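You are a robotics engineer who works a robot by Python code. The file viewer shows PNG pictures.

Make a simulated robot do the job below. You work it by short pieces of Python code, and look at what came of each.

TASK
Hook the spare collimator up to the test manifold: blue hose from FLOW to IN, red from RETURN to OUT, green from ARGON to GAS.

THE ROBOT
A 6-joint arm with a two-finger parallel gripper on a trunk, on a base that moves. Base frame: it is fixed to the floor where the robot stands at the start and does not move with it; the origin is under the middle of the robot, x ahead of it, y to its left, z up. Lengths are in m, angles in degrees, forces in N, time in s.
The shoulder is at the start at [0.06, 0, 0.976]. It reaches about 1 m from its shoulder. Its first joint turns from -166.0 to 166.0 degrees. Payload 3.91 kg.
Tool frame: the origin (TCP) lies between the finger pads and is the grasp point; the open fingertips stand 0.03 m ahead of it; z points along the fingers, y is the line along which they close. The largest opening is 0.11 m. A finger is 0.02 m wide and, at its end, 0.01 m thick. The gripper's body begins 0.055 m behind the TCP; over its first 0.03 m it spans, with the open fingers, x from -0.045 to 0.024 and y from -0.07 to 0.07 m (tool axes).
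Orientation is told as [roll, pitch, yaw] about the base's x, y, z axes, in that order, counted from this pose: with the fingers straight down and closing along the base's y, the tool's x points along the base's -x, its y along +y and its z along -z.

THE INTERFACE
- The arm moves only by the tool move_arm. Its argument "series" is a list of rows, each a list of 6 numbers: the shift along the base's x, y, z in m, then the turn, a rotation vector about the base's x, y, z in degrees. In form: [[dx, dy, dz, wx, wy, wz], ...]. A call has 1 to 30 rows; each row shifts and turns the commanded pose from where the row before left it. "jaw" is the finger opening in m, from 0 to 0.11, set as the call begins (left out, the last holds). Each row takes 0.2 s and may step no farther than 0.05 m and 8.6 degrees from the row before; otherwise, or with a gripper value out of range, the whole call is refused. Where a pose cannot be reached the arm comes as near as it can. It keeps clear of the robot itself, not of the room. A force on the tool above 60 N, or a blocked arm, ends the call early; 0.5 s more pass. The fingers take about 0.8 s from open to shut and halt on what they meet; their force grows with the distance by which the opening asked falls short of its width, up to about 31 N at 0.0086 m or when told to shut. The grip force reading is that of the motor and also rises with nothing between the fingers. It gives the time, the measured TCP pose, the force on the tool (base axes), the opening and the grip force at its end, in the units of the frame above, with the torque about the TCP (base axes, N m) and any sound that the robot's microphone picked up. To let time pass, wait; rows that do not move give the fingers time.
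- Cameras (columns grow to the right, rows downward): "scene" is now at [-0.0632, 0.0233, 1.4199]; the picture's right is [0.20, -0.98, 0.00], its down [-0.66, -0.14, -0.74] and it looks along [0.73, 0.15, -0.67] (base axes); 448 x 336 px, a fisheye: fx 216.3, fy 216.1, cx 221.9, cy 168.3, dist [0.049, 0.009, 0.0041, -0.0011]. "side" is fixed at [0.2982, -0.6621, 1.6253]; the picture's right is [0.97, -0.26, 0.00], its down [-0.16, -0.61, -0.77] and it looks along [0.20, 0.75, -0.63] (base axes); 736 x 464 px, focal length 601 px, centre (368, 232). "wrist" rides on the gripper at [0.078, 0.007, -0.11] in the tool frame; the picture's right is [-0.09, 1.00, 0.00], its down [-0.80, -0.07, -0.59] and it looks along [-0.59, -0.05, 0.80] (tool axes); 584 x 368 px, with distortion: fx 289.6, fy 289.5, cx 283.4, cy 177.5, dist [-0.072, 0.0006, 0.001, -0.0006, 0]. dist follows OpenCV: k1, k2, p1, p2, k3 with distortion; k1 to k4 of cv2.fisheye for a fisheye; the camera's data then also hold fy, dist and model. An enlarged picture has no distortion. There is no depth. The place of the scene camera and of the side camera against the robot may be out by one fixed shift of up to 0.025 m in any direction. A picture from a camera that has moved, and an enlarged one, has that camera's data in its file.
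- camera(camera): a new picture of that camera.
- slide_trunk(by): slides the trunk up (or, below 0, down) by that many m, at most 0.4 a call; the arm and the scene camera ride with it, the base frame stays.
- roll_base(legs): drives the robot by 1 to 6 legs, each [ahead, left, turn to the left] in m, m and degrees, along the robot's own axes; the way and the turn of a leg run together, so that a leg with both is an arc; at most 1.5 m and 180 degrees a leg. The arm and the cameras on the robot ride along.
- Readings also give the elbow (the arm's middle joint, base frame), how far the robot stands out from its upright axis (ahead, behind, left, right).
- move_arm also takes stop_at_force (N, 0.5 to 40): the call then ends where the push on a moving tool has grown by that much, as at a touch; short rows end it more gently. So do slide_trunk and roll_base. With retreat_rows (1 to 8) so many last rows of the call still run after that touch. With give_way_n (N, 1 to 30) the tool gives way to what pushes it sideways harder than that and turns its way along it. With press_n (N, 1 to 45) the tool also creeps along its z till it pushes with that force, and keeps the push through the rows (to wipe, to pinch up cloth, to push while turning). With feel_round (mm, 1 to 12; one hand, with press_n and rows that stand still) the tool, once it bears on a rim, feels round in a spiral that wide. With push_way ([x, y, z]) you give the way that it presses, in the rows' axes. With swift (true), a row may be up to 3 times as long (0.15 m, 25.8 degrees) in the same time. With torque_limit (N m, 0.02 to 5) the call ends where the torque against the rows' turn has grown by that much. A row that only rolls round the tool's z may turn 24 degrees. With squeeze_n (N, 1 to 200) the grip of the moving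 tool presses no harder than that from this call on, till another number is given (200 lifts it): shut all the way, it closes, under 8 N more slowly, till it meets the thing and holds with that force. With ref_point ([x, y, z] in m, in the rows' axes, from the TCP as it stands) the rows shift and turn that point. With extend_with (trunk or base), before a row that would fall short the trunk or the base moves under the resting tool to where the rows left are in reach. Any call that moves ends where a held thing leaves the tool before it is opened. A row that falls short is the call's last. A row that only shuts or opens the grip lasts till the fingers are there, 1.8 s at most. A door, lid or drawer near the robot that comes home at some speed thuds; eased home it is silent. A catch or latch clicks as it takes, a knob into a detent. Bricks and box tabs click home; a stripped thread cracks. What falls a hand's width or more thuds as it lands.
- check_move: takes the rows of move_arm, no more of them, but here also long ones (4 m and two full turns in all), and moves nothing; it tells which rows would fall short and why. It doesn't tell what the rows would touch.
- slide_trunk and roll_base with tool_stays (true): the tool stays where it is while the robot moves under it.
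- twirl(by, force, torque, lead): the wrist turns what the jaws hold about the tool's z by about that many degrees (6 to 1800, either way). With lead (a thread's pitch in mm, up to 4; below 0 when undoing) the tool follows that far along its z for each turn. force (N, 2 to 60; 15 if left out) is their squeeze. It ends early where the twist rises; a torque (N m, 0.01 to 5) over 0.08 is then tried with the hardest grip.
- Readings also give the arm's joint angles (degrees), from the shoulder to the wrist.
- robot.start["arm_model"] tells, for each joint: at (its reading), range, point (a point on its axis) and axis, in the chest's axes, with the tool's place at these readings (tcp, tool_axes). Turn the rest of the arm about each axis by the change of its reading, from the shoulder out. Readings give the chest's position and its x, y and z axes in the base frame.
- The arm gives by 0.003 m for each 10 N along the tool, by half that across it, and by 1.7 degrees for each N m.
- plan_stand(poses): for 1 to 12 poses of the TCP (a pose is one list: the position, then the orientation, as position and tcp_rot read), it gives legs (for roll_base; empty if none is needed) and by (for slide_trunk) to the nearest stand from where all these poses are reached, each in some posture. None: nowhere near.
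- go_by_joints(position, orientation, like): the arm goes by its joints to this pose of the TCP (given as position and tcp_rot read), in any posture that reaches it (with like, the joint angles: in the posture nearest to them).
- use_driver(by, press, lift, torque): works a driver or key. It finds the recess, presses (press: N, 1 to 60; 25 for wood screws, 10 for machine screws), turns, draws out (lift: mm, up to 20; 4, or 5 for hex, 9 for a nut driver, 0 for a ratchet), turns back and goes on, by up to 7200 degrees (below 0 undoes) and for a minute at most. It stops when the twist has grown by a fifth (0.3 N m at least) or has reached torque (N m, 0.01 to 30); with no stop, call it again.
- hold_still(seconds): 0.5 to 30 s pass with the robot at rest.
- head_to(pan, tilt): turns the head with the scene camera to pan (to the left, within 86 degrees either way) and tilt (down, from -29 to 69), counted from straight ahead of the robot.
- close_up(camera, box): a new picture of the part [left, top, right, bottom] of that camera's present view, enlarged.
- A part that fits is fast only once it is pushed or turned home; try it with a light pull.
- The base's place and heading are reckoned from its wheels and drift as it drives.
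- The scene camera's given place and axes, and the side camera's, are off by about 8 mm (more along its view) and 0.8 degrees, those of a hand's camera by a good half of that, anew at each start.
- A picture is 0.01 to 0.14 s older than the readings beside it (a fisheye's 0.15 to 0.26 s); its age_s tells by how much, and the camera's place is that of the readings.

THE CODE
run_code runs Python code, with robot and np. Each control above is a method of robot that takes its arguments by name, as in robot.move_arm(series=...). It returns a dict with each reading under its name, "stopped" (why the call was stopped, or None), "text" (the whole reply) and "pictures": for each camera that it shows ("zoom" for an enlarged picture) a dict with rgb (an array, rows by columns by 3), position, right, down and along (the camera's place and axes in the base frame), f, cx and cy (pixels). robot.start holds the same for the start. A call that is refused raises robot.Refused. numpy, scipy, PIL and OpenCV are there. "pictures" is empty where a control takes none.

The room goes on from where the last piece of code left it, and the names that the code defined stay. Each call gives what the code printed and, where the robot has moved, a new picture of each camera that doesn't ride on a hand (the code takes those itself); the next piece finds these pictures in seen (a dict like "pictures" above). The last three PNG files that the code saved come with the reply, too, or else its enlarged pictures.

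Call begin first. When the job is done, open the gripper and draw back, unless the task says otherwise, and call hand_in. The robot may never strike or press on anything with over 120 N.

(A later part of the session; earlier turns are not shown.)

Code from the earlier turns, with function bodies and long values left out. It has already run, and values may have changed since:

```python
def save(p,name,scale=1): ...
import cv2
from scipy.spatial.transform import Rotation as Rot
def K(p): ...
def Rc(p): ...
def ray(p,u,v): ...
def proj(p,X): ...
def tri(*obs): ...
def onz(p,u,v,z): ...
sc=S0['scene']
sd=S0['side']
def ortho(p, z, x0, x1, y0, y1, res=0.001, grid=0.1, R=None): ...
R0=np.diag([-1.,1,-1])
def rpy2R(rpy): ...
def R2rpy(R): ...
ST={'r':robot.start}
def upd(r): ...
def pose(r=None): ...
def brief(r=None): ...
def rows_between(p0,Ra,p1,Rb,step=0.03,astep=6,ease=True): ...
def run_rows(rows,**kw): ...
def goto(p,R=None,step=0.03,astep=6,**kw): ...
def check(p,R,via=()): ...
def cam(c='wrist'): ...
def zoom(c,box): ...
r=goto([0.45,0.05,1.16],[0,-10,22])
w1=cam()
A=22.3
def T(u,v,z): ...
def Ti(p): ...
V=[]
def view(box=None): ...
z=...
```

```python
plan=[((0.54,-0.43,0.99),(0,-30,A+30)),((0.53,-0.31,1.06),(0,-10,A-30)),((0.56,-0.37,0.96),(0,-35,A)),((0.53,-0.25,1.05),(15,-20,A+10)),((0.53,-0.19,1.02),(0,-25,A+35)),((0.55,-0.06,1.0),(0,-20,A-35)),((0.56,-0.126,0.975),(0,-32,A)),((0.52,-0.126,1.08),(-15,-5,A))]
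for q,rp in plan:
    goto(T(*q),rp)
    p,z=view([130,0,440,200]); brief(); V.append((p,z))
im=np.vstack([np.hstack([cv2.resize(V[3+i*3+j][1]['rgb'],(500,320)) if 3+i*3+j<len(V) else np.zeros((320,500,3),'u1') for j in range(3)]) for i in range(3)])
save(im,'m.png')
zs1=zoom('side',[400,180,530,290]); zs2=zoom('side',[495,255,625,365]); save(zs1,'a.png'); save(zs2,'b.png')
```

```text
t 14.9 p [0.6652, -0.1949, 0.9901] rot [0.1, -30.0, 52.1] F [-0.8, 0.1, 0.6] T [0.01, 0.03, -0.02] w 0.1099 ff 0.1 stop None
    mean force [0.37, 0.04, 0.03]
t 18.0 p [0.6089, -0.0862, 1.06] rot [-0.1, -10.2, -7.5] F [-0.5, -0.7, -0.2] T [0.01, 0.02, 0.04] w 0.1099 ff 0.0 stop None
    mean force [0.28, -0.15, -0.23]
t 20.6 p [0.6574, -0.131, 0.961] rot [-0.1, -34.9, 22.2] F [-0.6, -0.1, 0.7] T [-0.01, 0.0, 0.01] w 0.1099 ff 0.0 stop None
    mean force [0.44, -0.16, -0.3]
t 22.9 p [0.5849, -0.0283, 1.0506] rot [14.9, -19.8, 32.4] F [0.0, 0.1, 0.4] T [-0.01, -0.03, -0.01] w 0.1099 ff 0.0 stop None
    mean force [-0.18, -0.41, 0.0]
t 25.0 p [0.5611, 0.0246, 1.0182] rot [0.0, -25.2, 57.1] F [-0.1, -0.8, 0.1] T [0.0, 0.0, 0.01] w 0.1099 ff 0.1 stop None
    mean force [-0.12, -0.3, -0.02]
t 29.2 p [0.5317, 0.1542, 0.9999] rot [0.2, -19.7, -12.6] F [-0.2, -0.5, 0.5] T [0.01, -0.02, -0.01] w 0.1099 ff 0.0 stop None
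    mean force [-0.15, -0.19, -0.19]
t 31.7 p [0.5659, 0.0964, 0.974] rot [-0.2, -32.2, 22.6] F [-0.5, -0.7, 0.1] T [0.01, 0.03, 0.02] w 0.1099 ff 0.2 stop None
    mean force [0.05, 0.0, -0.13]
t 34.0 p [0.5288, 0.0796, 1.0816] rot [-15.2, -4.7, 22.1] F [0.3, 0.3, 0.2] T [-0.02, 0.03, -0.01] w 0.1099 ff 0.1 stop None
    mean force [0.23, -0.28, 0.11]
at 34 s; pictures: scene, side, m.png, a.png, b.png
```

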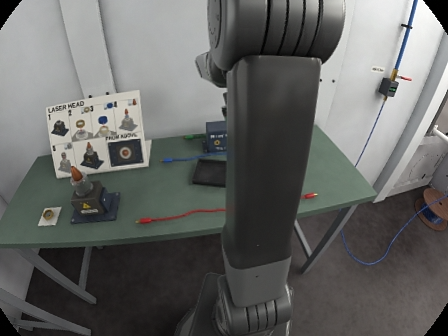

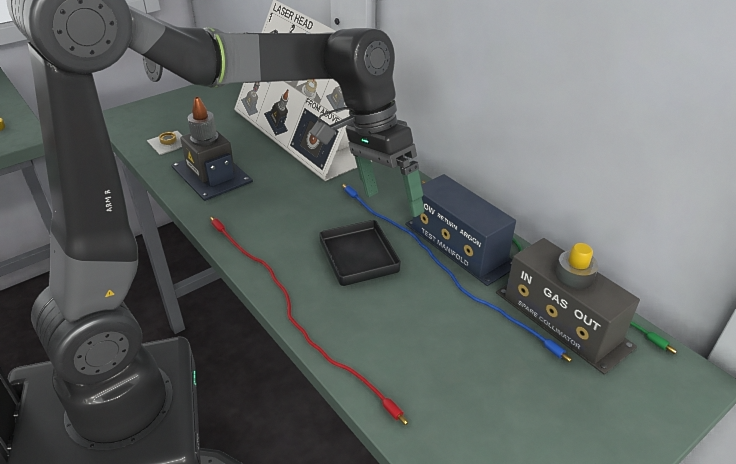

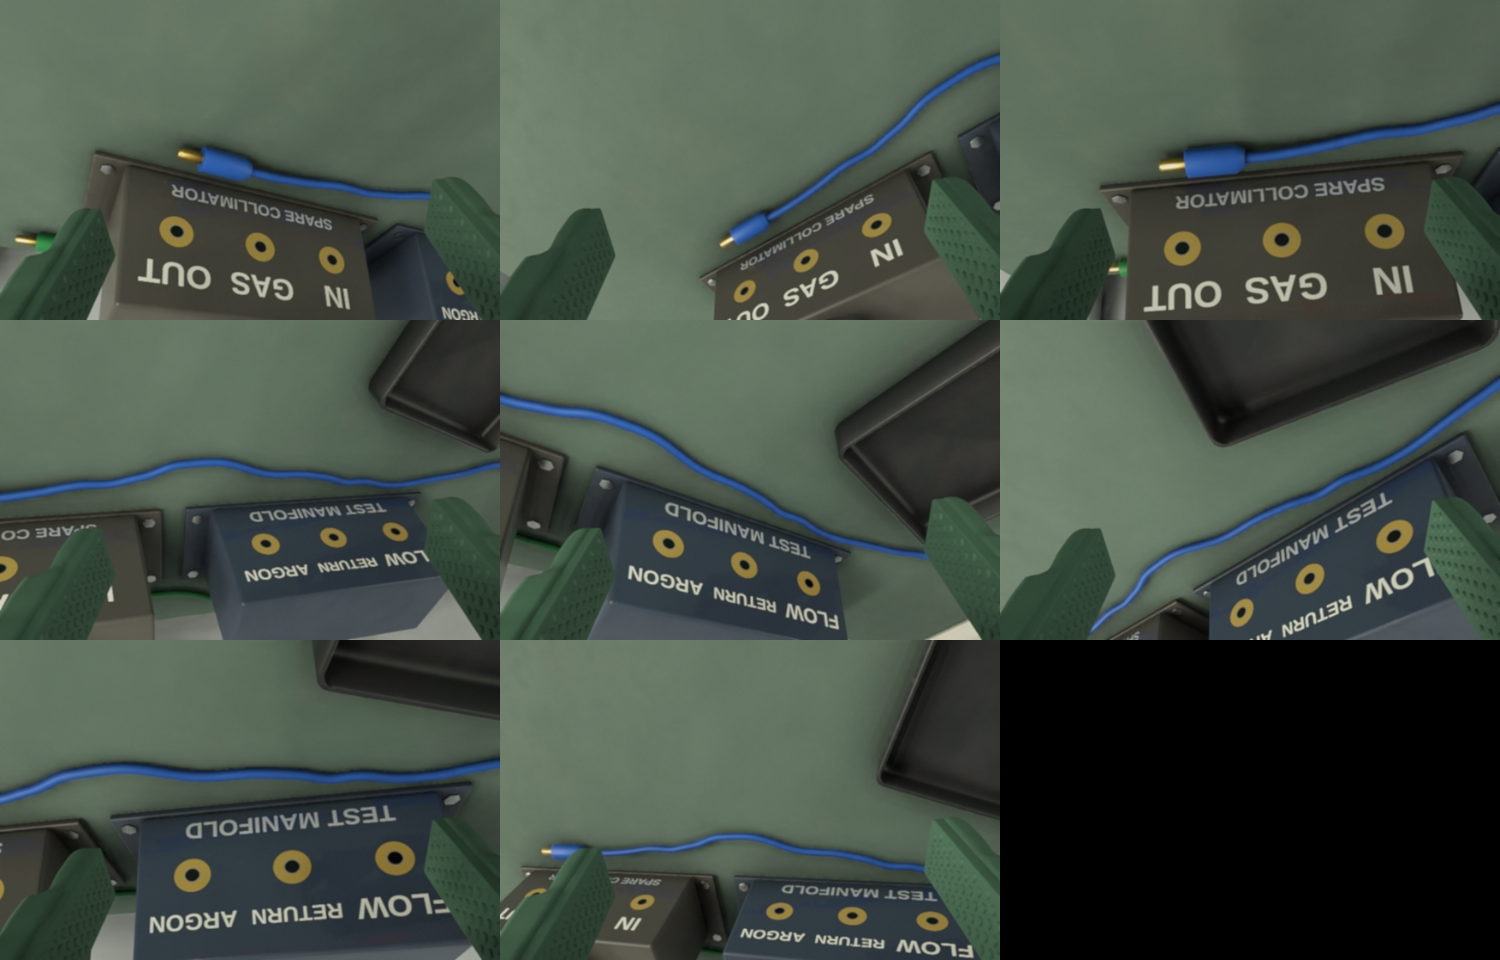

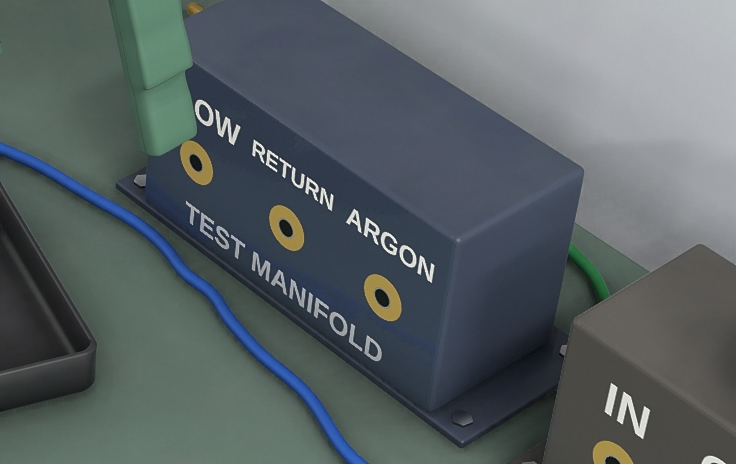

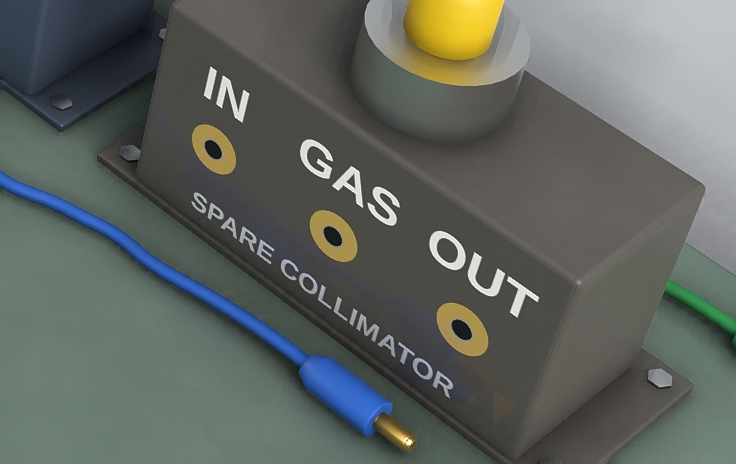

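```python
from scipy.optimize import least_squares
names=['FLOW','RET','ARG','IN','GAS','OUT']
SK0={n:T(0.658,v,0.916) for n,v in zip(names,[-0.0666,-0.126,-0.186,-0.314,-0.3735,-0.433])}
def rings(p):
    im=p['rgb'].astype('f4'); s=cv2.GaussianBlur((im[...,0]-im[...,2]),(0,0),0.8)
    m=(s>45).astype('u1')
    cs,h=cv2.findContours(m,cv2.RETR_CCOMP,cv2.CHAIN_APPROX_NONE); out=[]
    for i,c in enumerate(cs):
        if h[0][i][3]<0 and h[0][i][2]>=0 and len(c)>25:
            e=cv2.fitEllipse(c); ar=cv2.contourArea(c); ae=np.pi*e[1][0]*e[1][1]/4
            if abs(ar/ae-1)>0.03: continue
            ci=cs[h[0][i][2]]
            if len(ci)<8: continue
            ei=cv2.fitEllipse(ci)
            if np.hypot(ei[0][0]-e[0][0],ei[0][1]-e[0][1])>2: continue
            out.append((np.array(e[0])*0.5+0.5*np.array(ei[0]),e[1],ei[1]))
    return out
obs=[]
for i,(p,z) in enumerate(V):
    pr=proj(z,[SK0[n] for n in names])
    for c,e,ei in rings(z):
        d=np.linalg.norm(pr-c,axis=1); j=d.argmin()
        obs.append((i,j,c)); 
    print(i,[(names[j],np.round(c-pr[j],1)) for k,j,c in obs if k==i])
# mount in tool frame as given
for p,z in V[:4]:
    tp,tR=z['tcp']; print(tR.T@(z['position']-tp), Rot.from_matrix(tR.T@Rc(z)).as_rotvec(degrees=True))
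def corr_w(p,x):
    q=dict(p); R=Rc(p); Rn=R@Rot.from_rotvec(x[3:6]).as_matrix()
    q['position']=np.array(p['position'])+R@x[:3]; q['right'],q['down'],q['along']=Rn.T
    return q
def res(x):
    P=x[8:].reshape(6,3); r=[]
    for i,j,c in obs:
        q=corr_w(V[i][1],x); q['cx']=q['cx']+x[6]; q['cy']=q['cy']+x[7]
        r+=list(proj(q,P[j])[0]-c)
    return np.r_[r,x[:3]/0.005*0.5,x[3:6]/0.01*0.5,x[6:8]/0.01]
x0=np.r_[np.zeros(8),np.array([SK0[n] for n in names]).ravel()]
s=least_squares(res,x0,x_scale='jac'); XW=s.x[:6]
print(XW[:3],np.degrees(XW[3:]),np.sqrt(np.mean(s.fun[:-8]**2)))
cov=np.linalg.inv(s.jac.T@s.jac)*np.mean(s.fun[:-8]**2); print(np.sqrt(np.diag(cov)))
SK={n:s.x[8+3*j:11+3*j] for j,n in enumerate(names)}
for n in names: print(n,SK[n],Ti(SK[n]))
print(np.round(s.fun,1))
```

```text
0 [('ARG', array([ 37.6, -12.2])), ('RET', array([ 32.7, -12.9])), ('FLOW', array([ 29.4, -13.8]))]
1 [('IN', array([ 35.7, -10.9])), ('ARG', array([ 28.8, -12.7]))]
2 [('OUT', array([31.9, -8. ])), ('GAS', array([27. , -8.8])), ('IN', array([22.5, -9.5]))]
3 [('IN', array([  9.6, -14.3])), ('GAS', array([ 14.6, -13.7])), ('OUT', array([ 22. , -12.9]))]
4 [('OUT', array([ 37.7, -11.9])), ('GAS', array([ 38.1, -12.6])), ('IN', array([ 38.4, -13.5]))]
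5 [('OUT', array([ 42.2, -28.2])), ('GAS', array([ 36.8, -29.1])), ('IN', array([ 31.9, -30. ]))]
6 [('ARG', array([19.5, -6.9])), ('RET', array([14.6, -7.3])), ('FLOW', array([11.8, -7.6]))]
7 [('FLOW', array([ 13.6, -11.8])), ('RET', array([ 17.6, -11. ])), ('ARG', array([24.5, -9.5]))]
8 [('RET', array([-31.7,  11.6])), ('FLOW', array([-47. ,  17.1])), ('FLOW', array([ 51.8, -32. ]))]
9 [('ARG', array([ 49.7, -23.6])), ('RET', array([ 43.9, -24.4])), ('FLOW', array([ 40.1, -25.4]))]
10 [('FLOW', array([36.4, -4.8])), ('RET', array([36.3, -3.6])), ('ARG', array([37.2, -2.2])), ('IN', array([37.1,  0. ]))]
[ 0.0782  0.0066 -0.1092] [-27.5684 -30.1123  91.5033]
[ 0.0789  0.0074 -0.1089] [-27.5601 -30.1059  91.4768]
[ 0.0779  0.0046 -0.1082] [-27.7513 -30.2073  91.4607]
[ 0.0785  0.0067 -0.1098] [-27.5527 -30.1649  91.4786]
[-0.015  -0.0343  0.0335] [-1.1813  2.6104 -1.2019] 11.73882520503083
[0.01   0.0167 0.0112 0.0342 0.0294 0.0313 0.1174 0.1174 0.0058 0.0065 0.0126 0.0062 0.0065 0.0121 0.0089 0.0073 0.0117 0.0075 0.0073 0.0119 0.0095
 0.0083 0.0133 0.0104 0.0076 0.0132]
FLOW [0.6174 0.1849 0.885 ] [ 0.6414 -0.0632  0.885 ]
RET [0.6322 0.1305 0.8923] [ 0.6344 -0.1192  0.8923]
ARG [0.6764 0.0983 0.8719] [ 0.6631 -0.1658  0.8719]
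IN [ 0.7374 -0.0191  0.8622] [ 0.675  -0.2974  0.8622]
GAS [ 0.7607 -0.0736  0.8642] [ 0.6759 -0.3567  0.8642]
OUT [ 0.784  -0.1262  0.8656] [ 0.6775 -0.4143  0.8656]
[ -3.6  -0.8 -14.6  -0.8  -7.6   0.   -5.2  -2.1   8.5   4.6   2.6   1.5   2.1   1.7   2.    1.9  -3.1  -3.2  -2.   -2.3  -0.7  -1.3  -4.    2.7
  -5.    3.9  -4.7   5.1   1.8  -1.2   4.5  -1.3   8.1  -2.1  -7.8  -3.3   5.4  -7.8  -2.   -5.7  10.1   3.1  16.7   5.2   3.9   0.6  21.8 -17.1
  52.5 -29.4 -46.3  19.7  -6.3  -4.  -15.6  13.   -0.9   7.9  -9.5   1.9 -10.1  -2.3   5.9   8.5   2.2   4.5  -1.5  -3.4   3.4  -1.    2.3  -1.
   0.   -0. ]
at 34 s; pictures: none, as the robot has not moved
```

```python
SK0={n:T(0.66,v+0.015,0.90) for n,v in zip(names,[-0.0666,-0.126,-0.186,-0.314,-0.3735,-0.433])}
obs=[]
for i,(p,z) in enumerate(V):
    pr=proj(z,[SK0[n] for n in names])
    for c,e,ei in rings(z):
        d=np.linalg.norm(pr-c,axis=1); j=d.argmin()
        obs.append((i,j,c)); 
    tp,tR=z['tcp']
    print(i,[(names[j],np.round(c-pr[j],1)) for k,j,c in obs if k==i], tR.T@(z['position']-tp), tR.T@(p['position']-tp))
x0=np.r_[np.zeros(8),np.array([SK0[n] for n in names]).ravel()]
s=least_squares(res,x0,x_scale='jac'); XW=s.x[:6]
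print(XW[:3],np.degrees(XW[3:]),np.sqrt(np.mean(s.fun[:-8]**2)))
cov=np.linalg.inv(s.jac.T@s.jac)*np.mean(s.fun[:-8]**2); print(np.sqrt(np.diag(cov)))
SK={n:s.x[8+3*j:11+3*j] for j,n in enumerate(names)}
for n in names: print(n,SK[n],Ti(SK[n]))
print(np.round(s.fun,1))
```

```text
0 [('ARG', array([12.1,  7.2])), ('RET', array([10.2,  6.5])), ('FLOW', array([9.9, 5.6]))] [ 0.0782  0.0066 -0.1092] [ 0.0782  0.0066 -0.1092]
1 [('IN', array([10.4,  8.1])), ('ARG', array([9.8, 6.2]))] [ 0.0789  0.0074 -0.1089] [ 0.0789  0.0074 -0.1089]
2 [('OUT', array([ 6.4, 11.1])), ('GAS', array([ 4.4, 10.3])), ('IN', array([3. , 9.5]))] [ 0.0779  0.0046 -0.1082] [ 0.0779  0.0046 -0.1082]
3 [('IN', array([-5.4,  3.7])), ('GAS', array([-5.8,  5. ])), ('OUT', array([-5.6,  6.6]))] [ 0.0785  0.0067 -0.1098] [ 0.0785  0.0067 -0.1098]
4 [('OUT', array([18.7, 11.4])), ('GAS', array([18.9, 11.7])), ('IN', array([19.4, 11.9]))] [ 0.0782  0.0057 -0.1101] [ 0.0782  0.0057 -0.1101]
5 [('OUT', array([10.7,  2.6])), ('GAS', array([7.9, 1.8])), ('IN', array([5.7, 1.1]))] [ 0.08    0.0082 -0.1108] [ 0.08    0.0082 -0.1108]
6 [('ARG', array([ 5.2, 10.2])), ('RET', array([4.6, 8.7])), ('FLOW', array([5.1, 7.4]))] [ 0.0782  0.0063 -0.1098] [ 0.0782  0.0063 -0.1098]
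7 [('FLOW', array([-0.1,  2. ])), ('RET', array([-1.2,  2.9])), ('ARG', array([-1.1,  4.3]))] [ 0.0786  0.0057 -0.1093] [ 0.0786  0.0057 -0.1093]
8 [('ARG', array([25.3,  4.1])), ('RET', array([26.2,  4. ])), ('FLOW', array([28.6,  3.4]))] [ 0.0783  0.0066 -0.1085] [ 0.0783  0.0066 -0.1085]
9 [('ARG', array([18. ,  5.6])), ('RET', array([15.2,  5. ])), ('FLOW', array([14.5,  4.1]))] [ 0.0772  0.007  -0.11  ] [ 0.0772  0.007  -0.11  ]
10 [('FLOW', array([12.7,  6.9])), ('RET', array([11.3,  7.5])), ('ARG', array([11.3,  8.2])), ('IN', array([9.8, 9.3]))] [ 0.0788  0.0074 -0.1086] [ 0.0788  0.0074 -0.1086]
[-0.0094  0.0051  0.0064] [0.2984 0.2672 0.181 ] 1.0579060610118591
[0.0012 0.0018 0.0012 0.0036 0.0032 0.003  0.0106 0.0106 0.0007 0.0007 0.0012 0.0007 0.0007 0.0011 0.0007 0.0007 0.0011 0.0007 0.0007 0.0012 0.0009
 0.0008 0.0013 0.001  0.0007 0.0013]
FLOW [0.6416 0.2067 0.9004] [ 0.672  -0.0522  0.9004]
RET [0.6655 0.1515 0.9001] [ 0.6732 -0.1124  0.9001]
ARG [0.6891 0.0963 0.8999] [ 0.6741 -0.1724  0.8999]
IN [ 0.7405 -0.0234  0.8987] [ 0.6762 -0.3026  0.8987]
GAS [ 0.7643 -0.0791  0.8989] [ 0.6771 -0.3632  0.8989]
OUT [ 0.7875 -0.1346  0.8992] [ 0.6775 -0.4234  0.8992]
[ 0.7  0.3  1.   0.3  1.3  0.2 -0.5  0.3 -0.8  1.2  1.2 -0.6  1.4 -0.6  1.7 -1.  -0.6 -1.8 -0.9 -1.9 -0.8 -2.  -0.2 -0.2 -0.1 -0.5 -0.  -1.2  0.4
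  2.3 -0.1  2.2 -0.7  1.6  0.2 -1.7 -0.2 -1.3 -0.2 -1.2  1.1  0.9  1.1  0.6  1.4  0.4  0.   0.2  0.1  0.3  0.2  0.2 -1.  -1.2 -1.1 -1.1 -1.1 -1.
 -1.1  1.3 -0.9  1.7 -0.6  1.8 -0.2  1.7 -0.9  0.5  0.6  0.3  0.2  0.2 -0.  -0. ]
at 34 s; pictures: none, as the robot has not moved
```

```python
Mp=np.mean([z['tcp'][1].T@(z['position']-z['tcp'][0]) for p,z in V],0)
MR=Rot.from_matrix([z['tcp'][1].T@Rc(z) for p,z in V]).mean().as_matrix()
print(Mp,MR.T)
for p,z in V: print(Rot.from_matrix(MR.T@z['tcp'][1].T@Rc(z)).as_rotvec(degrees=True))
def from_tcp(p,wt=1.0):
    q=dict(p); tp,tR=p['tcp']; q['position']=wt*(tp+tR@Mp)+(1-wt)*np.array(p['position'])
    Rn=Rot.from_matrix([tR@MR,Rc(p)]).mean([wt+1e-9,1-wt+1e-9]).as_matrix()
    q['right'],q['down'],q['along']=Rn.T; return q
for wt in (0,0.5,1):
    VV=[from_tcp(z,wt) for p,z in V]
    def res(x):
        P=x[6:].reshape(6,3); r=[]
        for i,j,c in obs:
            r+=list(proj(corr_w(VV[i],x),P[j])[0]-c)
        return np.r_[r,x[:3]/0.005*1,x[3:6]/0.01*1]
    x0=np.r_[np.zeros(6),np.array([SK0[n] for n in names]).ravel()]
    s=least_squares(res,x0,x_scale='jac')
    print(wt,s.x[:3],np.degrees(s.x[3:6]),np.sqrt(np.mean(s.fun[:-6]**2)))
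    print(np.array([Ti(q) for q in s.x[6:].reshape(6,3)]))
z=zoom('wrist',[140,80,460,240]); save(z,'a.png',2); print({a:b for a,b in z.items() if a!='rgb'})
```

```text
[ 0.0784  0.0066 -0.1094] [[-0.0881  0.9961 -0.0001]
 [-0.801  -0.0709 -0.5944]
 [-0.5921 -0.0523  0.8041]]
[ 0.0438 -0.0008 -0.0099]
[ 0.0504  0.0063 -0.0366]
[-0.131   0.0608  0.0016]
[ 0.0166 -0.034  -0.0411]
[-0.0061  0.0606  0.0706]
[ 0.1018 -0.0938  0.0016]
[-0.1732 -0.0597 -0.1183]
[ 0.0915  0.0586 -0.0164]
[-0.1095  0.1031 -0.0128]
[ 0.0724 -0.0972  0.1041]
[ 0.0434 -0.004   0.0572]
0 [-0.009   0.0047  0.0063] [0.244  0.2077 0.1581] 1.0607362186165519
[[ 0.6721 -0.0521  0.9001]
 [ 0.6732 -0.1123  0.8999]
 [ 0.6741 -0.1723  0.8997]
 [ 0.6762 -0.3026  0.8986]
 [ 0.6771 -0.3631  0.8987]
 [ 0.6775 -0.4233  0.8991]]
0.5 [-0.0073  0.0056  0.0061] [0.2875 0.0026 0.1095] 0.6704049140540241
[[ 0.6721 -0.0517  0.9007]
 [ 0.6731 -0.1118  0.9005]
 [ 0.6741 -0.1719  0.9004]
 [ 0.676  -0.3023  0.8996]
 [ 0.6767 -0.3626  0.8998]
 [ 0.6771 -0.4226  0.9001]]
1 [-0.0056  0.0064  0.0057] [ 0.3275 -0.2122  0.0596] 0.7118656470569422
[[ 0.6722 -0.0512  0.9013]
 [ 0.673  -0.1113  0.9012]
 [ 0.6741 -0.1715  0.9011]
 [ 0.6759 -0.302   0.9008]
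 [ 0.6764 -0.3621  0.9008]
 [ 0.6768 -0.422   0.9012]]
{'position': array([0.4348, 0.0799, 1.1777]), 'right': array([-0.2598,  0.9321, -0.2524]), 'down': array([0.6626, 0.3622, 0.6556]), 'along': array([ 0.7025,  0.0031, -0.7117]), 'f': 510.5, 'cx': 259.7, 'cy': 218.7, 'age_s': 0.052}
at 34 s; pictures: a.png
```

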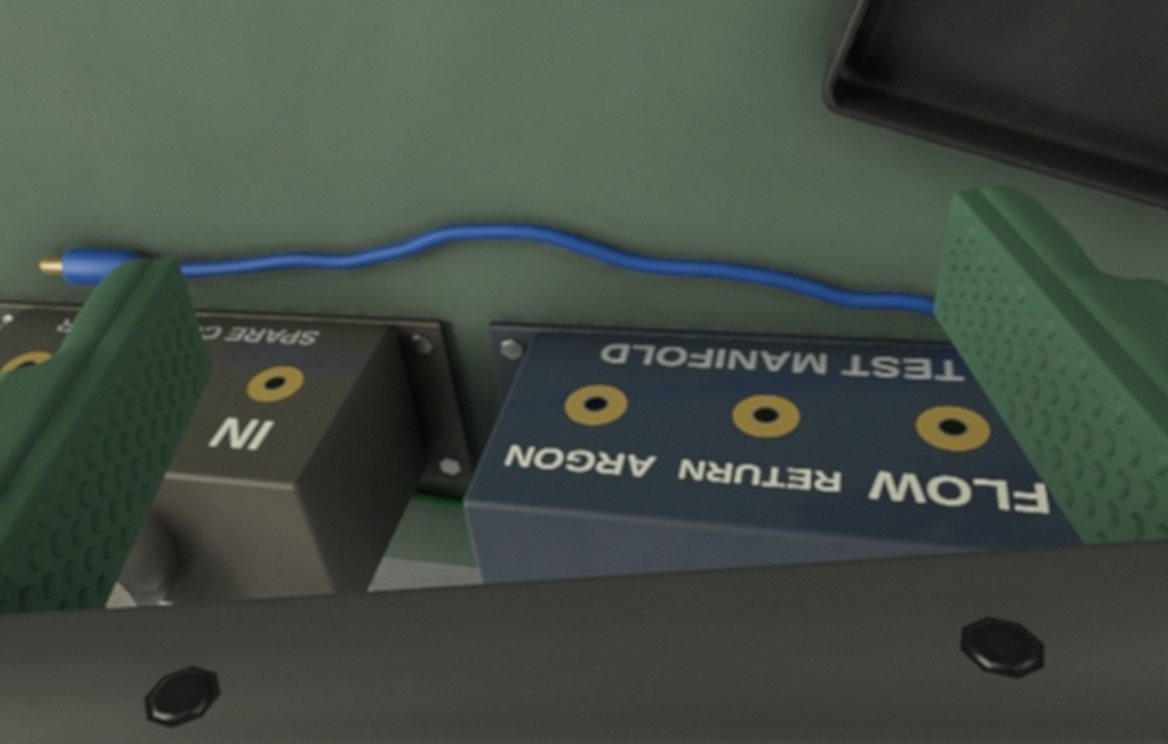

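```python
wt=0.7
VV=[from_tcp(z_,wt) for p,z_ in V]
s=least_squares(res,x0,x_scale='jac'); XW=s.x[:6]; print(XW[:3],np.degrees(XW[3:]),np.sqrt(np.mean(s.fun[:-6]**2)))
SK={n:s.x[6+3*j:9+3*j] for j,n in enumerate(names)}
P=np.array([SK[n] for n in names]); d=np.linalg.svd(P[:,:2]-P[:,:2].mean(0))[2][0]; A=float(np.degrees(np.arctan(-d[0]/d[1]))); print('A',A)
for n in names: print(n,SK[n],Ti(SK[n]))
def toolcam(p):
    q=dict(p); q['position']=Mp.copy(); q['right'],q['down'],q['along']=MR.T; return corr_w(q,XW)
def W(p): return corr_w(from_tcp(p,0.7),XW)
tc=toolcam(z); print(tc['position'])
def onplane(p,u,v,n,c):
    o,d=ray(p,u,v); n=np.array(n,float); return o+d*(c-o@n)/(d@n)
for (u,v),y in [((178,260),-.055),((213,360),-.055),((953,193),.055),((936,312),.055)]:
    print(onplane(tc,u/2-.25,v/2-.25,[0,1,0],y), onplane(tc,u/2-.25,v/2-.25,[0,0,1],0.03))
# side camera
sobs=[]
for zz,nn in ((zs1,names[:3]),(zs2,names[3:])):
    rg=sorted(rings(zz),key=lambda a:a[0][0]); print([(np.round(a[0],1),np.round(a[1],1),np.round(a[2],1)) for a in rg])
    for n,a in zip(nn[-len(rg):],rg): sobs.append((zz,SK[n],a[0]))
def ress(x):
    r=[]
    for zz,P_,c in sobs: r+=list(proj(corr_w(zz,x),P_)[0]-c)
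    return np.r_[r,x[:3]/0.02,x[3:6]/0.014]
s2=least_squares(ress,np.zeros(6),x_scale='jac'); XS=s2.x; print(XS[:3],np.degrees(XS[3:]),np.round(s2.fun,1))
```

```text
[-0.0067  0.0059  0.0059] [ 0.3039 -0.0822  0.0897] 0.6199959712811544
A 23.070058163080095
FLOW [0.6414 0.2074 0.9009] [ 0.6714 -0.0605  0.9009]
RET [0.6651 0.1521 0.9008] [ 0.6715 -0.1206  0.9008]
ARG [0.6888 0.0969 0.9007] [ 0.6717 -0.1807  0.9007]
IN [ 0.7401 -0.0231  0.9001] [ 0.6718 -0.3112  0.9001]
GAS [ 0.7635 -0.0785  0.9002] [ 0.6717 -0.3714  0.9002]
OUT [ 0.7866 -0.1339  0.9006] [ 0.6712 -0.4314  0.9006]
[ 0.0708 -0.0008 -0.1081]
[ 0.0103 -0.055   0.0237] [ 0.0074 -0.0576  0.03  ]
[-0.0072 -0.055   0.0249] [-0.0101 -0.0571  0.03  ]
[0.0083 0.055  0.0288] [0.0077 0.0555 0.03  ]
[-0.0103  0.055   0.0277] [-0.0117  0.0559  0.03  ]
[(array([195.8, 162.4]), array([25.7, 46.3]), array([13. , 22.4])), (array([285.9, 227.7]), array([27.4, 48.1]), array([13.7, 23.1])), (array([382. , 297.3]), array([29.2, 49.8]), array([14.4, 23.5]))]
[(array([213.2, 149.1]), array([34.3, 56.2]), array([16.3, 26. ])), (array([332.7, 235.8]), array([36.3, 59.3]), array([17. , 27.6])), (array([461.6, 329.2]), array([38.2, 62.6]), array([18.2, 29.4]))]
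[0.0025 0.001  0.004 ] [ 0.1636 -0.1572  0.0141] [-0.1  0.2 -0.1 -0.1  0.1 -0.3  0.2  0.3  0.3  0.2 -0.4 -0.2  0.1  0.   0.2  0.2 -0.2  0. ]
at 34 s; pictures: none, as the robot has not moved
```

```python
def Sd(p): return corr_w(p,XS)
sdc=Sd(sd)
for n,(u,v) in dict(blueLtip=(344,185),blueLrear=(356,196),blueRtip=(570,359),redLtip=(212,218),redRtip=(406,423),greenRtip=(675,351)).items(): print(n,Ti(onz(sdc,u,v,0.85)))
# blue right tip from wrist views
print(Ti(tri((W(V[2][1]),430/2,367/2),(W(V[1][1]),92/2,396/2),(Sd(zs2),411,442))[0]))
goto(T(0.55,0.0,1.10),[0,-15,60],jaw=0.05)
goto(T(0.63,0.13,1.0),[0,-15,104]); brief()
p,z=view([170,20,400,200]); save(z,'a.png',2)
zs=zoom('side',[300,150,410,230]); save(zs,'b.png')
```

```text
blueLtip [0.6577 0.1887 0.85  ]
blueLrear [0.6536 0.1384 0.85  ]
blueRtip [ 0.656 -0.433  0.85 ]
redLtip [0.3686 0.2609 0.85  ]
redRtip [ 0.3706 -0.3599  0.85  ]
greenRtip [ 0.8046 -0.5279  0.85  ]
[ 0.6457 -0.4384  0.8606]
t 38.4 p [0.5287, 0.3656, 1.0026] rot [0.0, -15.1, 104.2] F [0.9, 0.4, -0.2] T [0.0, -0.01, -0.02] w 0.0507 ff 0.1 stop None
    joints allow a turn about the tool's z of [240.0, -100.0]
at 39 s; pictures: scene, side, a.png, b.png
```

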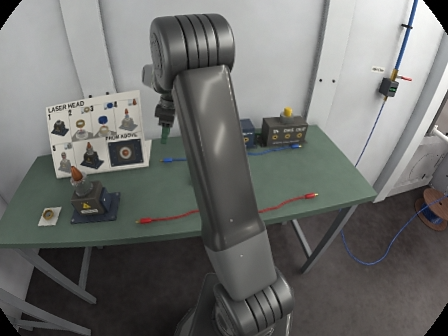

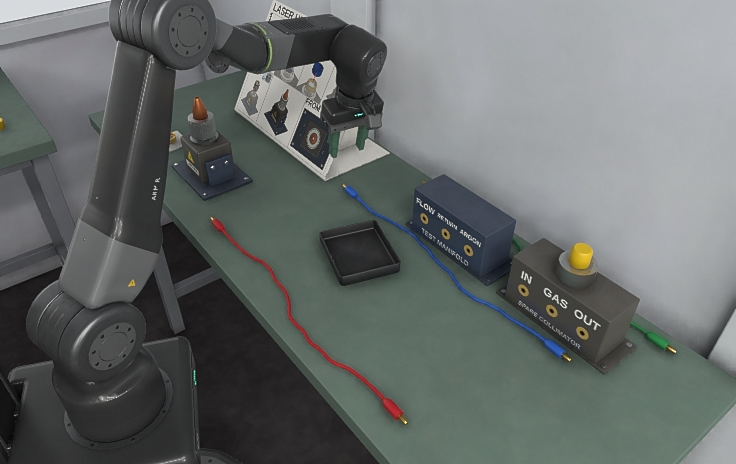

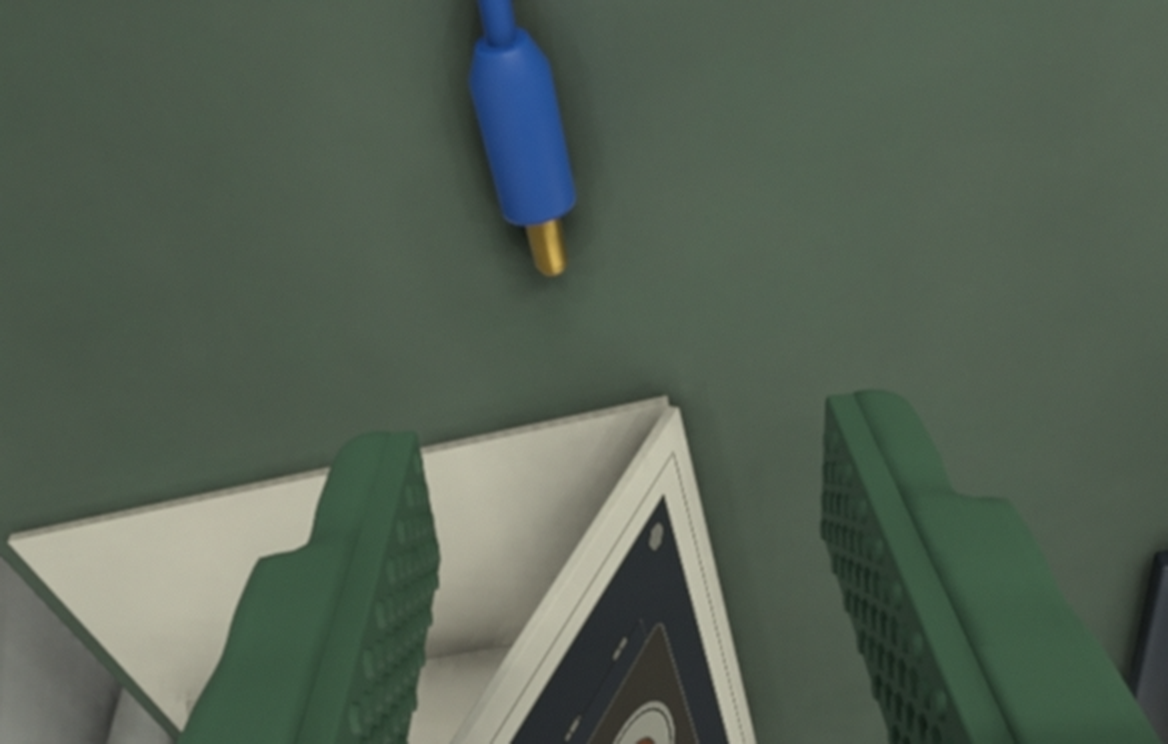

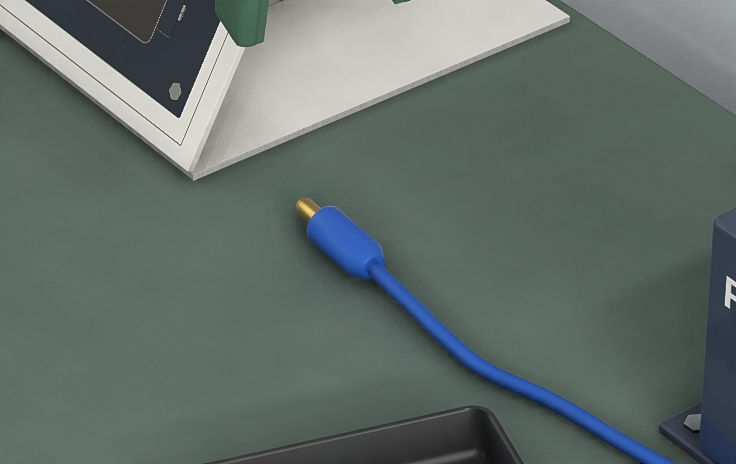

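```python
def masks(p,col):
    im=cv2.GaussianBlur(p['rgb'].astype('f4'),(0,0),0.7); R,G,B=im[...,0],im[...,1],im[...,2]
    if col=='blue': m=((B-G)/(B+G+10)>0.15)&(B>55)&(B-R>40)
    elif col=='red': m=((R-G)/(R+G+10)>0.2)&(R>50)&(G-B<25)
    else: m=((G-R)/(G+R+10)>0.36)&(G>35)&(G>B)
    br=((R-B)/(R+B+10)>0.16)&(G>0.55*R)&(R>=G*0.98)&(R>45)
    return m,br
def sd2(a,r,poly):
    P=np.stack([a,r],-1); d=np.full(a.shape,1e9); ins=np.ones(a.shape,bool)
    for i in range(len(poly)-1):
        p0=np.array(poly[i]);e=np.array(poly[i+1])-p0; w=P-p0
        t=np.clip((w@e)/(e@e),0,1); d=np.minimum(d,np.linalg.norm(w-t[...,None]*e,axis=-1))
        ins&=(e[0]*w[...,1]-e[1]*w[...,0])<=0
    return np.where(ins,-d,d)
DIM=dict(rp=0.004,Lp=0.017,rb=0.009,Lb=0.032,Lt=0.008,rt=0.0055)
def profs(D):
    pin=[(-0.002,0),(-0.002,D['rp']),(D['Lp']-0.002,D['rp']),(D['Lp'],D['rp']-0.0015),(D['Lp'],0)]
    body=[(-D['Lb']-D['Lt'],0),(-D['Lb']-D['Lt'],D['rt']),(-D['Lb'],D['rb']),(-0.0007,D['rb']),(0,D['rb']-0.0007),(0,0)]
    return pin,body
def raysd(o,dirs,c,ax,D):
    t0=(c-0.012*ax-o)@dirs.T; ts=t0[:,None]+np.linspace(-0.04,0.04,81)[None]
    X=o+ts[...,None]*dirs[:,None,:]-c; a=X@ax; r=np.linalg.norm(X-a[...,None]*ax,axis=-1)
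    pin,body=profs(D); s=np.minimum(sd2(a,r,pin),sd2(a,r,body)); k=s.argmin(1); i=np.arange(len(k))
    return s[i,k],a[i,k],r[i,k]
def rays(p,uv):
    n=(uv-[p['cx'],p['cy']])/p['f']; d=np.c_[n,np.ones(len(n))]@Rc(p).T; return d/np.linalg.norm(d,axis=1,keepdims=True)
def edgepts(p,col):
    m,br=masks(p,col); mm=cv2.morphologyEx((m|br).astype('u1'),cv2.MORPH_CLOSE,np.ones((5,5),'u1'))
    big=cv2.resize(cv2.GaussianBlur(mm.astype('f4'),(0,0),0.8),None,fx=3,fy=3,interpolation=cv2.INTER_LINEAR)>0.5
    cs,_=cv2.findContours(big.astype('u1'),cv2.RETR_EXTERNAL,cv2.CHAIN_APPROX_NONE)
    uv=np.vstack([c[::6,0] for c in cs if len(c)>60]).astype(float); uv=(uv+0.5)/3-0.5
    h,w_=mm.shape; return uv[(uv[:,0]>2)&(uv[:,0]<w_-3)&(uv[:,1]>2)&(uv[:,1]<h-3)]
def axv(h,e): h,e=np.radians([h,e]); return np.array([np.cos(h)*np.cos(e),np.sin(h)*np.cos(e),np.sin(e)])
def fitplug(ps,col,c0,h0,e0=0,freedim=False,prior=None,gates=(0.008,0.003,0.0012)):
    E=[rays(p,edgepts(p,col)) for p in ps]; x=np.r_[c0,h0,e0]; keys=list(DIM)
    if freedim: x=np.r_[x,[DIM[k] for k in keys]]
    gd=lambda x:dict(zip(keys,x[5:])) if freedim else DIM
    for gate in gates:
        sel=[]
        for p,d in zip(ps,E):
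            s,a,r=raysd(np.array(p['position']),d,x[:3],axv(*x[3:5]),gd(x)); D=gd(x)
            sel.append(d[(abs(s)<gate)&~((a<-D['Lb']-D['Lt']+0.002)&(r<0.012)&(s>0.0005 if gate<0.002 else True))])
        def f(x):
            r=[raysd(np.array(p['position']),d,x[:3],axv(*x[3:5]),gd(x))[0]*1000 for p,d in zip(ps,sel) if len(d)]
            if prior: r.append(prior(x))
            return np.concatenate(r)
        s=least_squares(f,x,loss='soft_l1',f_scale=0.3,x_scale=[.001]*3+[2,2]+[.001]*(len(x)-5),diff_step=None,max_nfev=25); x=s.x
    print('fit n',[len(d) for d in sel],'rms mm %.2f'%np.sqrt(np.mean(s.fun**2)),'c',x[:3],'T',Ti(x[:3]),'head %.1f elev %.1f'%(x[3],x[4]), gd(x) if freedim else '')
    return x
def drawplug(p,c,ax,scale=2,im=None,color=(255,255,255)):
    if im is None: im=cv2.resize(p['rgb'],None,fx=scale,fy=scale,interpolation=cv2.INTER_CUBIC)
    e1=np.cross(ax,[0.1,0.2,1]);e1/=np.linalg.norm(e1);e2=np.cross(ax,e1); th=np.linspace(0,2*np.pi,48)
    for pr in profs(DIM):
        P=np.vstack([c+a*ax+r*(np.cos(th)[:,None]*e1+np.sin(th)[:,None]*e2) for a,r in pr])
        uv=(proj(p,P)+0.5)*scale-0.5; hull=cv2.convexHull((uv*16).astype('i4')); cv2.polylines(im,[hull],True,color,1,cv2.LINE_AA,4)
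    return im
def crop(im,c,w=600,h=500):
    x0=int(np.clip(c[0]-w/2,0,max(0,im.shape[1]-w)));y0=int(np.clip(c[1]-h/2,0,max(0,im.shape[0]-h)))
    o=np.zeros((h,w,3),'u1'); q=im[y0:y0+h,x0:x0+w]; o[:q.shape[0],:q.shape[1]]=q; return o
def show(ps,x,name='f.png'):
    ax=axv(*x[3:5]); save(np.hstack([crop(drawplug(p,x[:3],ax),proj(p,x[:3]-0.01*ax)[0]*2) for p in ps]),name)
ps=[W(z),Sd(zs)]
tip=tri((ps[0],552/2,270/2),(ps[1],303,204)); rear=tri((ps[0],501/2,36/2),(ps[1],375,266)); print(tip,rear,np.linalg.norm(tip[0]-rear[0]))
ax=(tip[0]-rear[0]); ax/=np.linalg.norm(ax)
x=fitplug(ps,'blue',tip[0]-0.017*ax,np.degrees(np.arctan2(ax[1],ax[0])),freedim=True)
DIM=dict(zip(DIM,x[5:])); show(ps,x)
```

```text
(array([0.5287, 0.4204, 0.8572]), [0.0004, 0.0004]) (array([0.5453, 0.3708, 0.8593]), [0.0007, 0.0007]) 0.05234056031514015
fit n [142, 112] rms mm 0.40 c [0.5337 0.4063 0.8562] T [0.6503 0.1646 0.8562] head 109.5 elev -0.1 {'rp': np.float64(0.0037156090359447193), 'Lp': np.float64(0.01624453293287888), 'rb': np.float64(0.007985253275016879), 'Lb': np.float64(0.027542136822594772), 'Lt': np.float64(0.01819986298496739), 'rt': np.float64(0.0007232590192746941)}
at 39 s; pictures: f.png
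```

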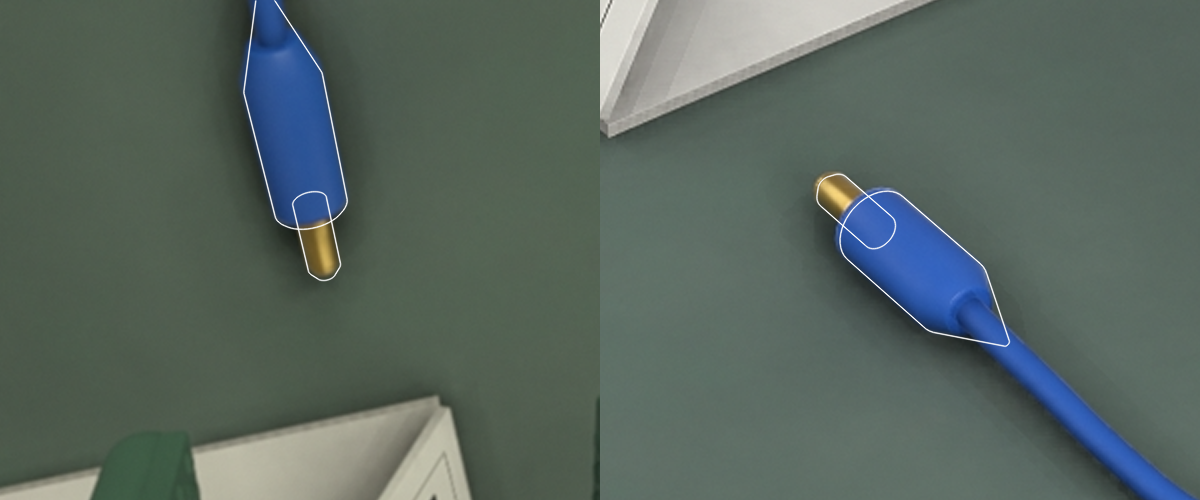

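```python
DIM=dict(rp=0.0036,Lp=0.016,rb=0.008,Lb=0.029,Lt=0.007,rt=0.005)
xr=fitplug([W(V[2][1]),W(V[5][1]),Sd(zs2)],'blue',T(0.645,-0.422,0.858),A-85); show([W(V[2][1]),W(V[5][1]),Sd(zs2)],xr,'g.png')
x=fitplug(ps,'blue',x[:3],x[3]); 
TILT=15
def settle(p,R,n=3,tol=0.0006,**kw):
    if np.shape(R)==(3,): R=rpy2R(R)
    for i in range(n):
        p0,Ra=pose(upd(robot.hold_still(seconds=0.5)))
        e=np.array(p)-p0; rv=Rot.from_matrix(R@Ra.T).as_rotvec(degrees=True)
        if np.linalg.norm(e)<tol and np.linalg.norm(rv)<0.4: break
        r=upd(robot.move_arm(series=[list(map(float,np.r_[e,rv]))],**kw))
        if r['stopped']: print('STOPPED',r['stopped']); break
    upd(robot.hold_still(seconds=0.5))
def grasp_pose(x,back=0.017,zt=0.025,tilt=None):
    R=rpy2R([0,-(TILT if tilt is None else tilt),x[3]]); g=x[:3]-back*axv(x[3],0); g[2]=0.858
    return g-zt*R[:,2],R
gp,gR=grasp_pose(x); print(gp,Ti(gp))
goto(gp+[0,0,0.035],gR,jaw=0.04,step=0.02); settle(gp+[0,0,0.035],gR); brief()
p,z=view([200,80,380,220]); zs=zoom('side',[300,150,410,230])
x2=fitplug([W(z),Sd(zs)],'blue',x[:3],x[3]); show([W(z),Sd(zs)],x2)
```

```text
fit n [81, 113, 131] rms mm 0.36 c [ 0.7616 -0.1363  0.858 ] T [ 0.6472 -0.4239  0.858 ] head -68.4 elev 0.8 
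fit n [128, 107] rms mm 0.39 c [0.5336 0.4066 0.8563] T [0.6502 0.1649 0.8563] head 109.6 elev -0.2 
[0.5415 0.3844 0.8821] [0.6488 0.1415 0.8821]
t 44.3 p [0.5405, 0.3853, 0.919] rot [0.2, -15.1, 109.4] F [0.2, 0.0, 0.4] T [0.04, 0.01, 0.0] w 0.0404 ff 0.0 stop None
    mean force [-0.02, -0.22, 0.37]
fit n [154, 101] rms mm 0.21 c [0.5327 0.4054 0.8576] T [0.649  0.1642 0.8576] head 109.5 elev -1.0
at 45 s; pictures: scene, side, g.png, f.png
```

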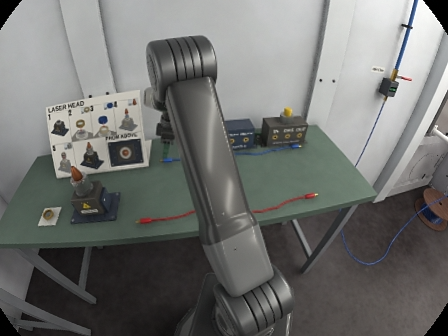

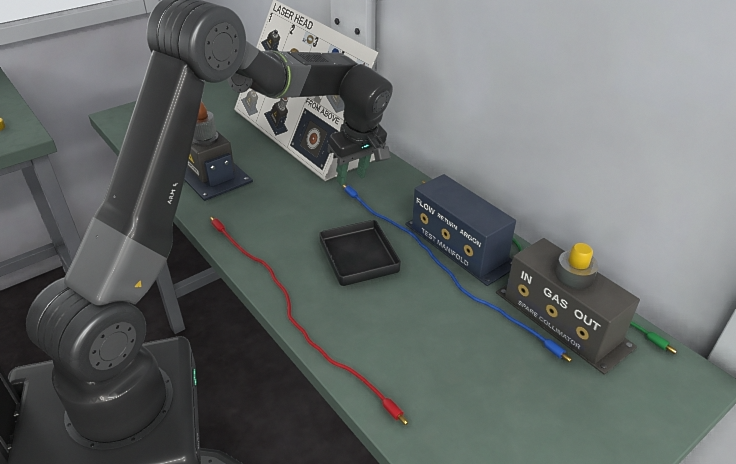

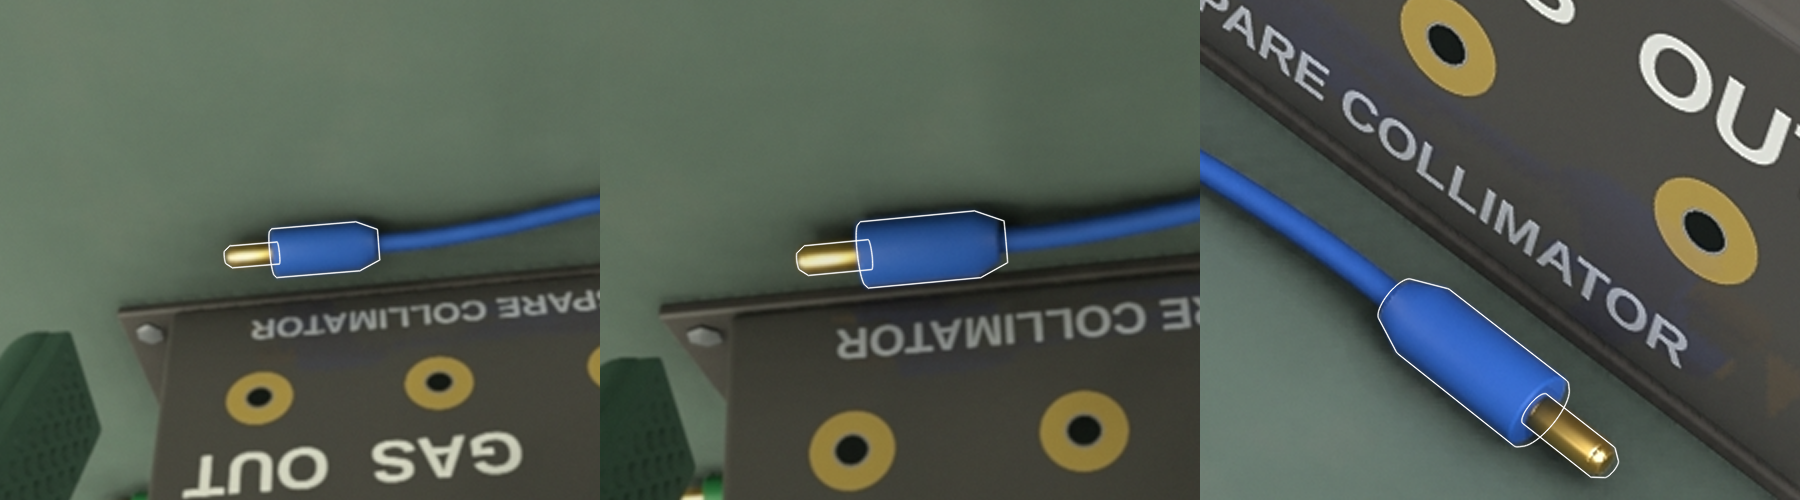

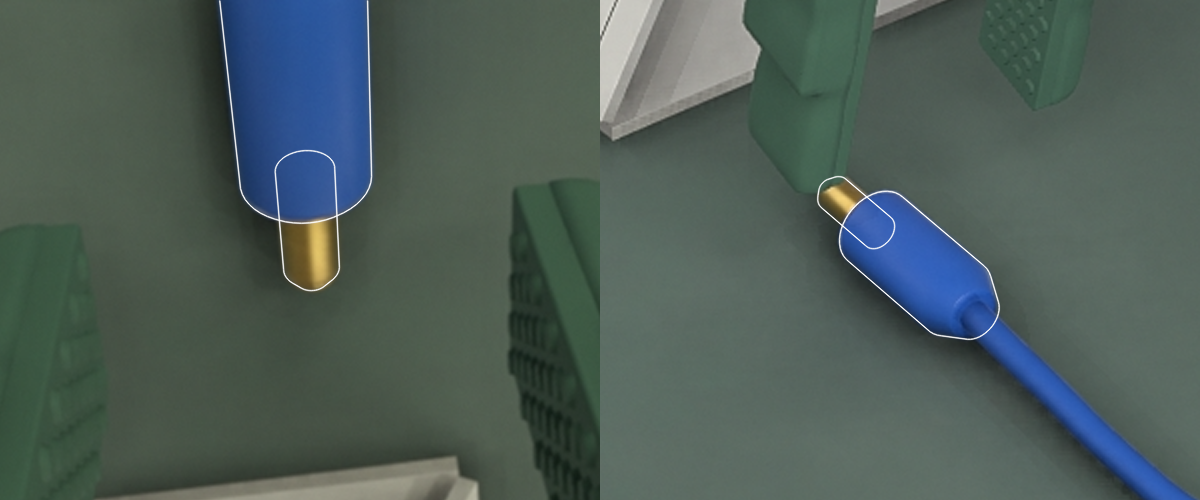

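```python
gp,gR=grasp_pose(x2); print(gp)
goto(gp+[0,0,0.008],gR,step=0.015); settle(gp+[0,0,0.008],gR); brief()
r=upd(robot.move_arm(series=[[0,0,-0.001,0,0,0]]*14,stop_at_force=3)); brief()
brief(upd(robot.hold_still(seconds=0.5)))
zs=zoom('side',[310,160,400,220]); save(zs,'b.png')
p,z=view([200,80,380,220]); save(z,'a.png')
```

```text
[0.5405 0.3833 0.8821]
t 49.4 p [0.5419, 0.3844, 0.8906] rot [0.4, -15.1, 109.3] F [0.5, 0.8, -0.2] T [0.02, 0.0, 0.03] w 0.0404 ff 0.1 stop None
    mean force [0.08, -0.49, 0.28]
t 52.5 p [0.541, 0.3833, 0.8812] rot [0.4, -15.1, 109.3] F [-1.3, -1.6, 0.8] T [-0.02, -0.05, -0.05] w 0.0404 ff 0.1 stop stopped in row 13: the force on the tool changed by as much as was asked; the commanded pose now lies on the row's line, as far along as the tool got
    joints allow a turn about the tool's z of [250.0, -90.0]
    stopped in row 13 the force on the tool changed by as much as was asked; the commanded pose now lies on the row's line, as far along as the tool got
t 53.0 p [0.5409, 0.3836, 0.8812] rot [0.4, -15.1, 109.3] F [0.3, -0.9, -0.3] T [-0.01, -0.01, -0.04] w 0.0404 ff 0.1 stop None
    mean force [0.24, -0.3, 0.33]
at 54 s; pictures: scene, side, b.png, a.png
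```

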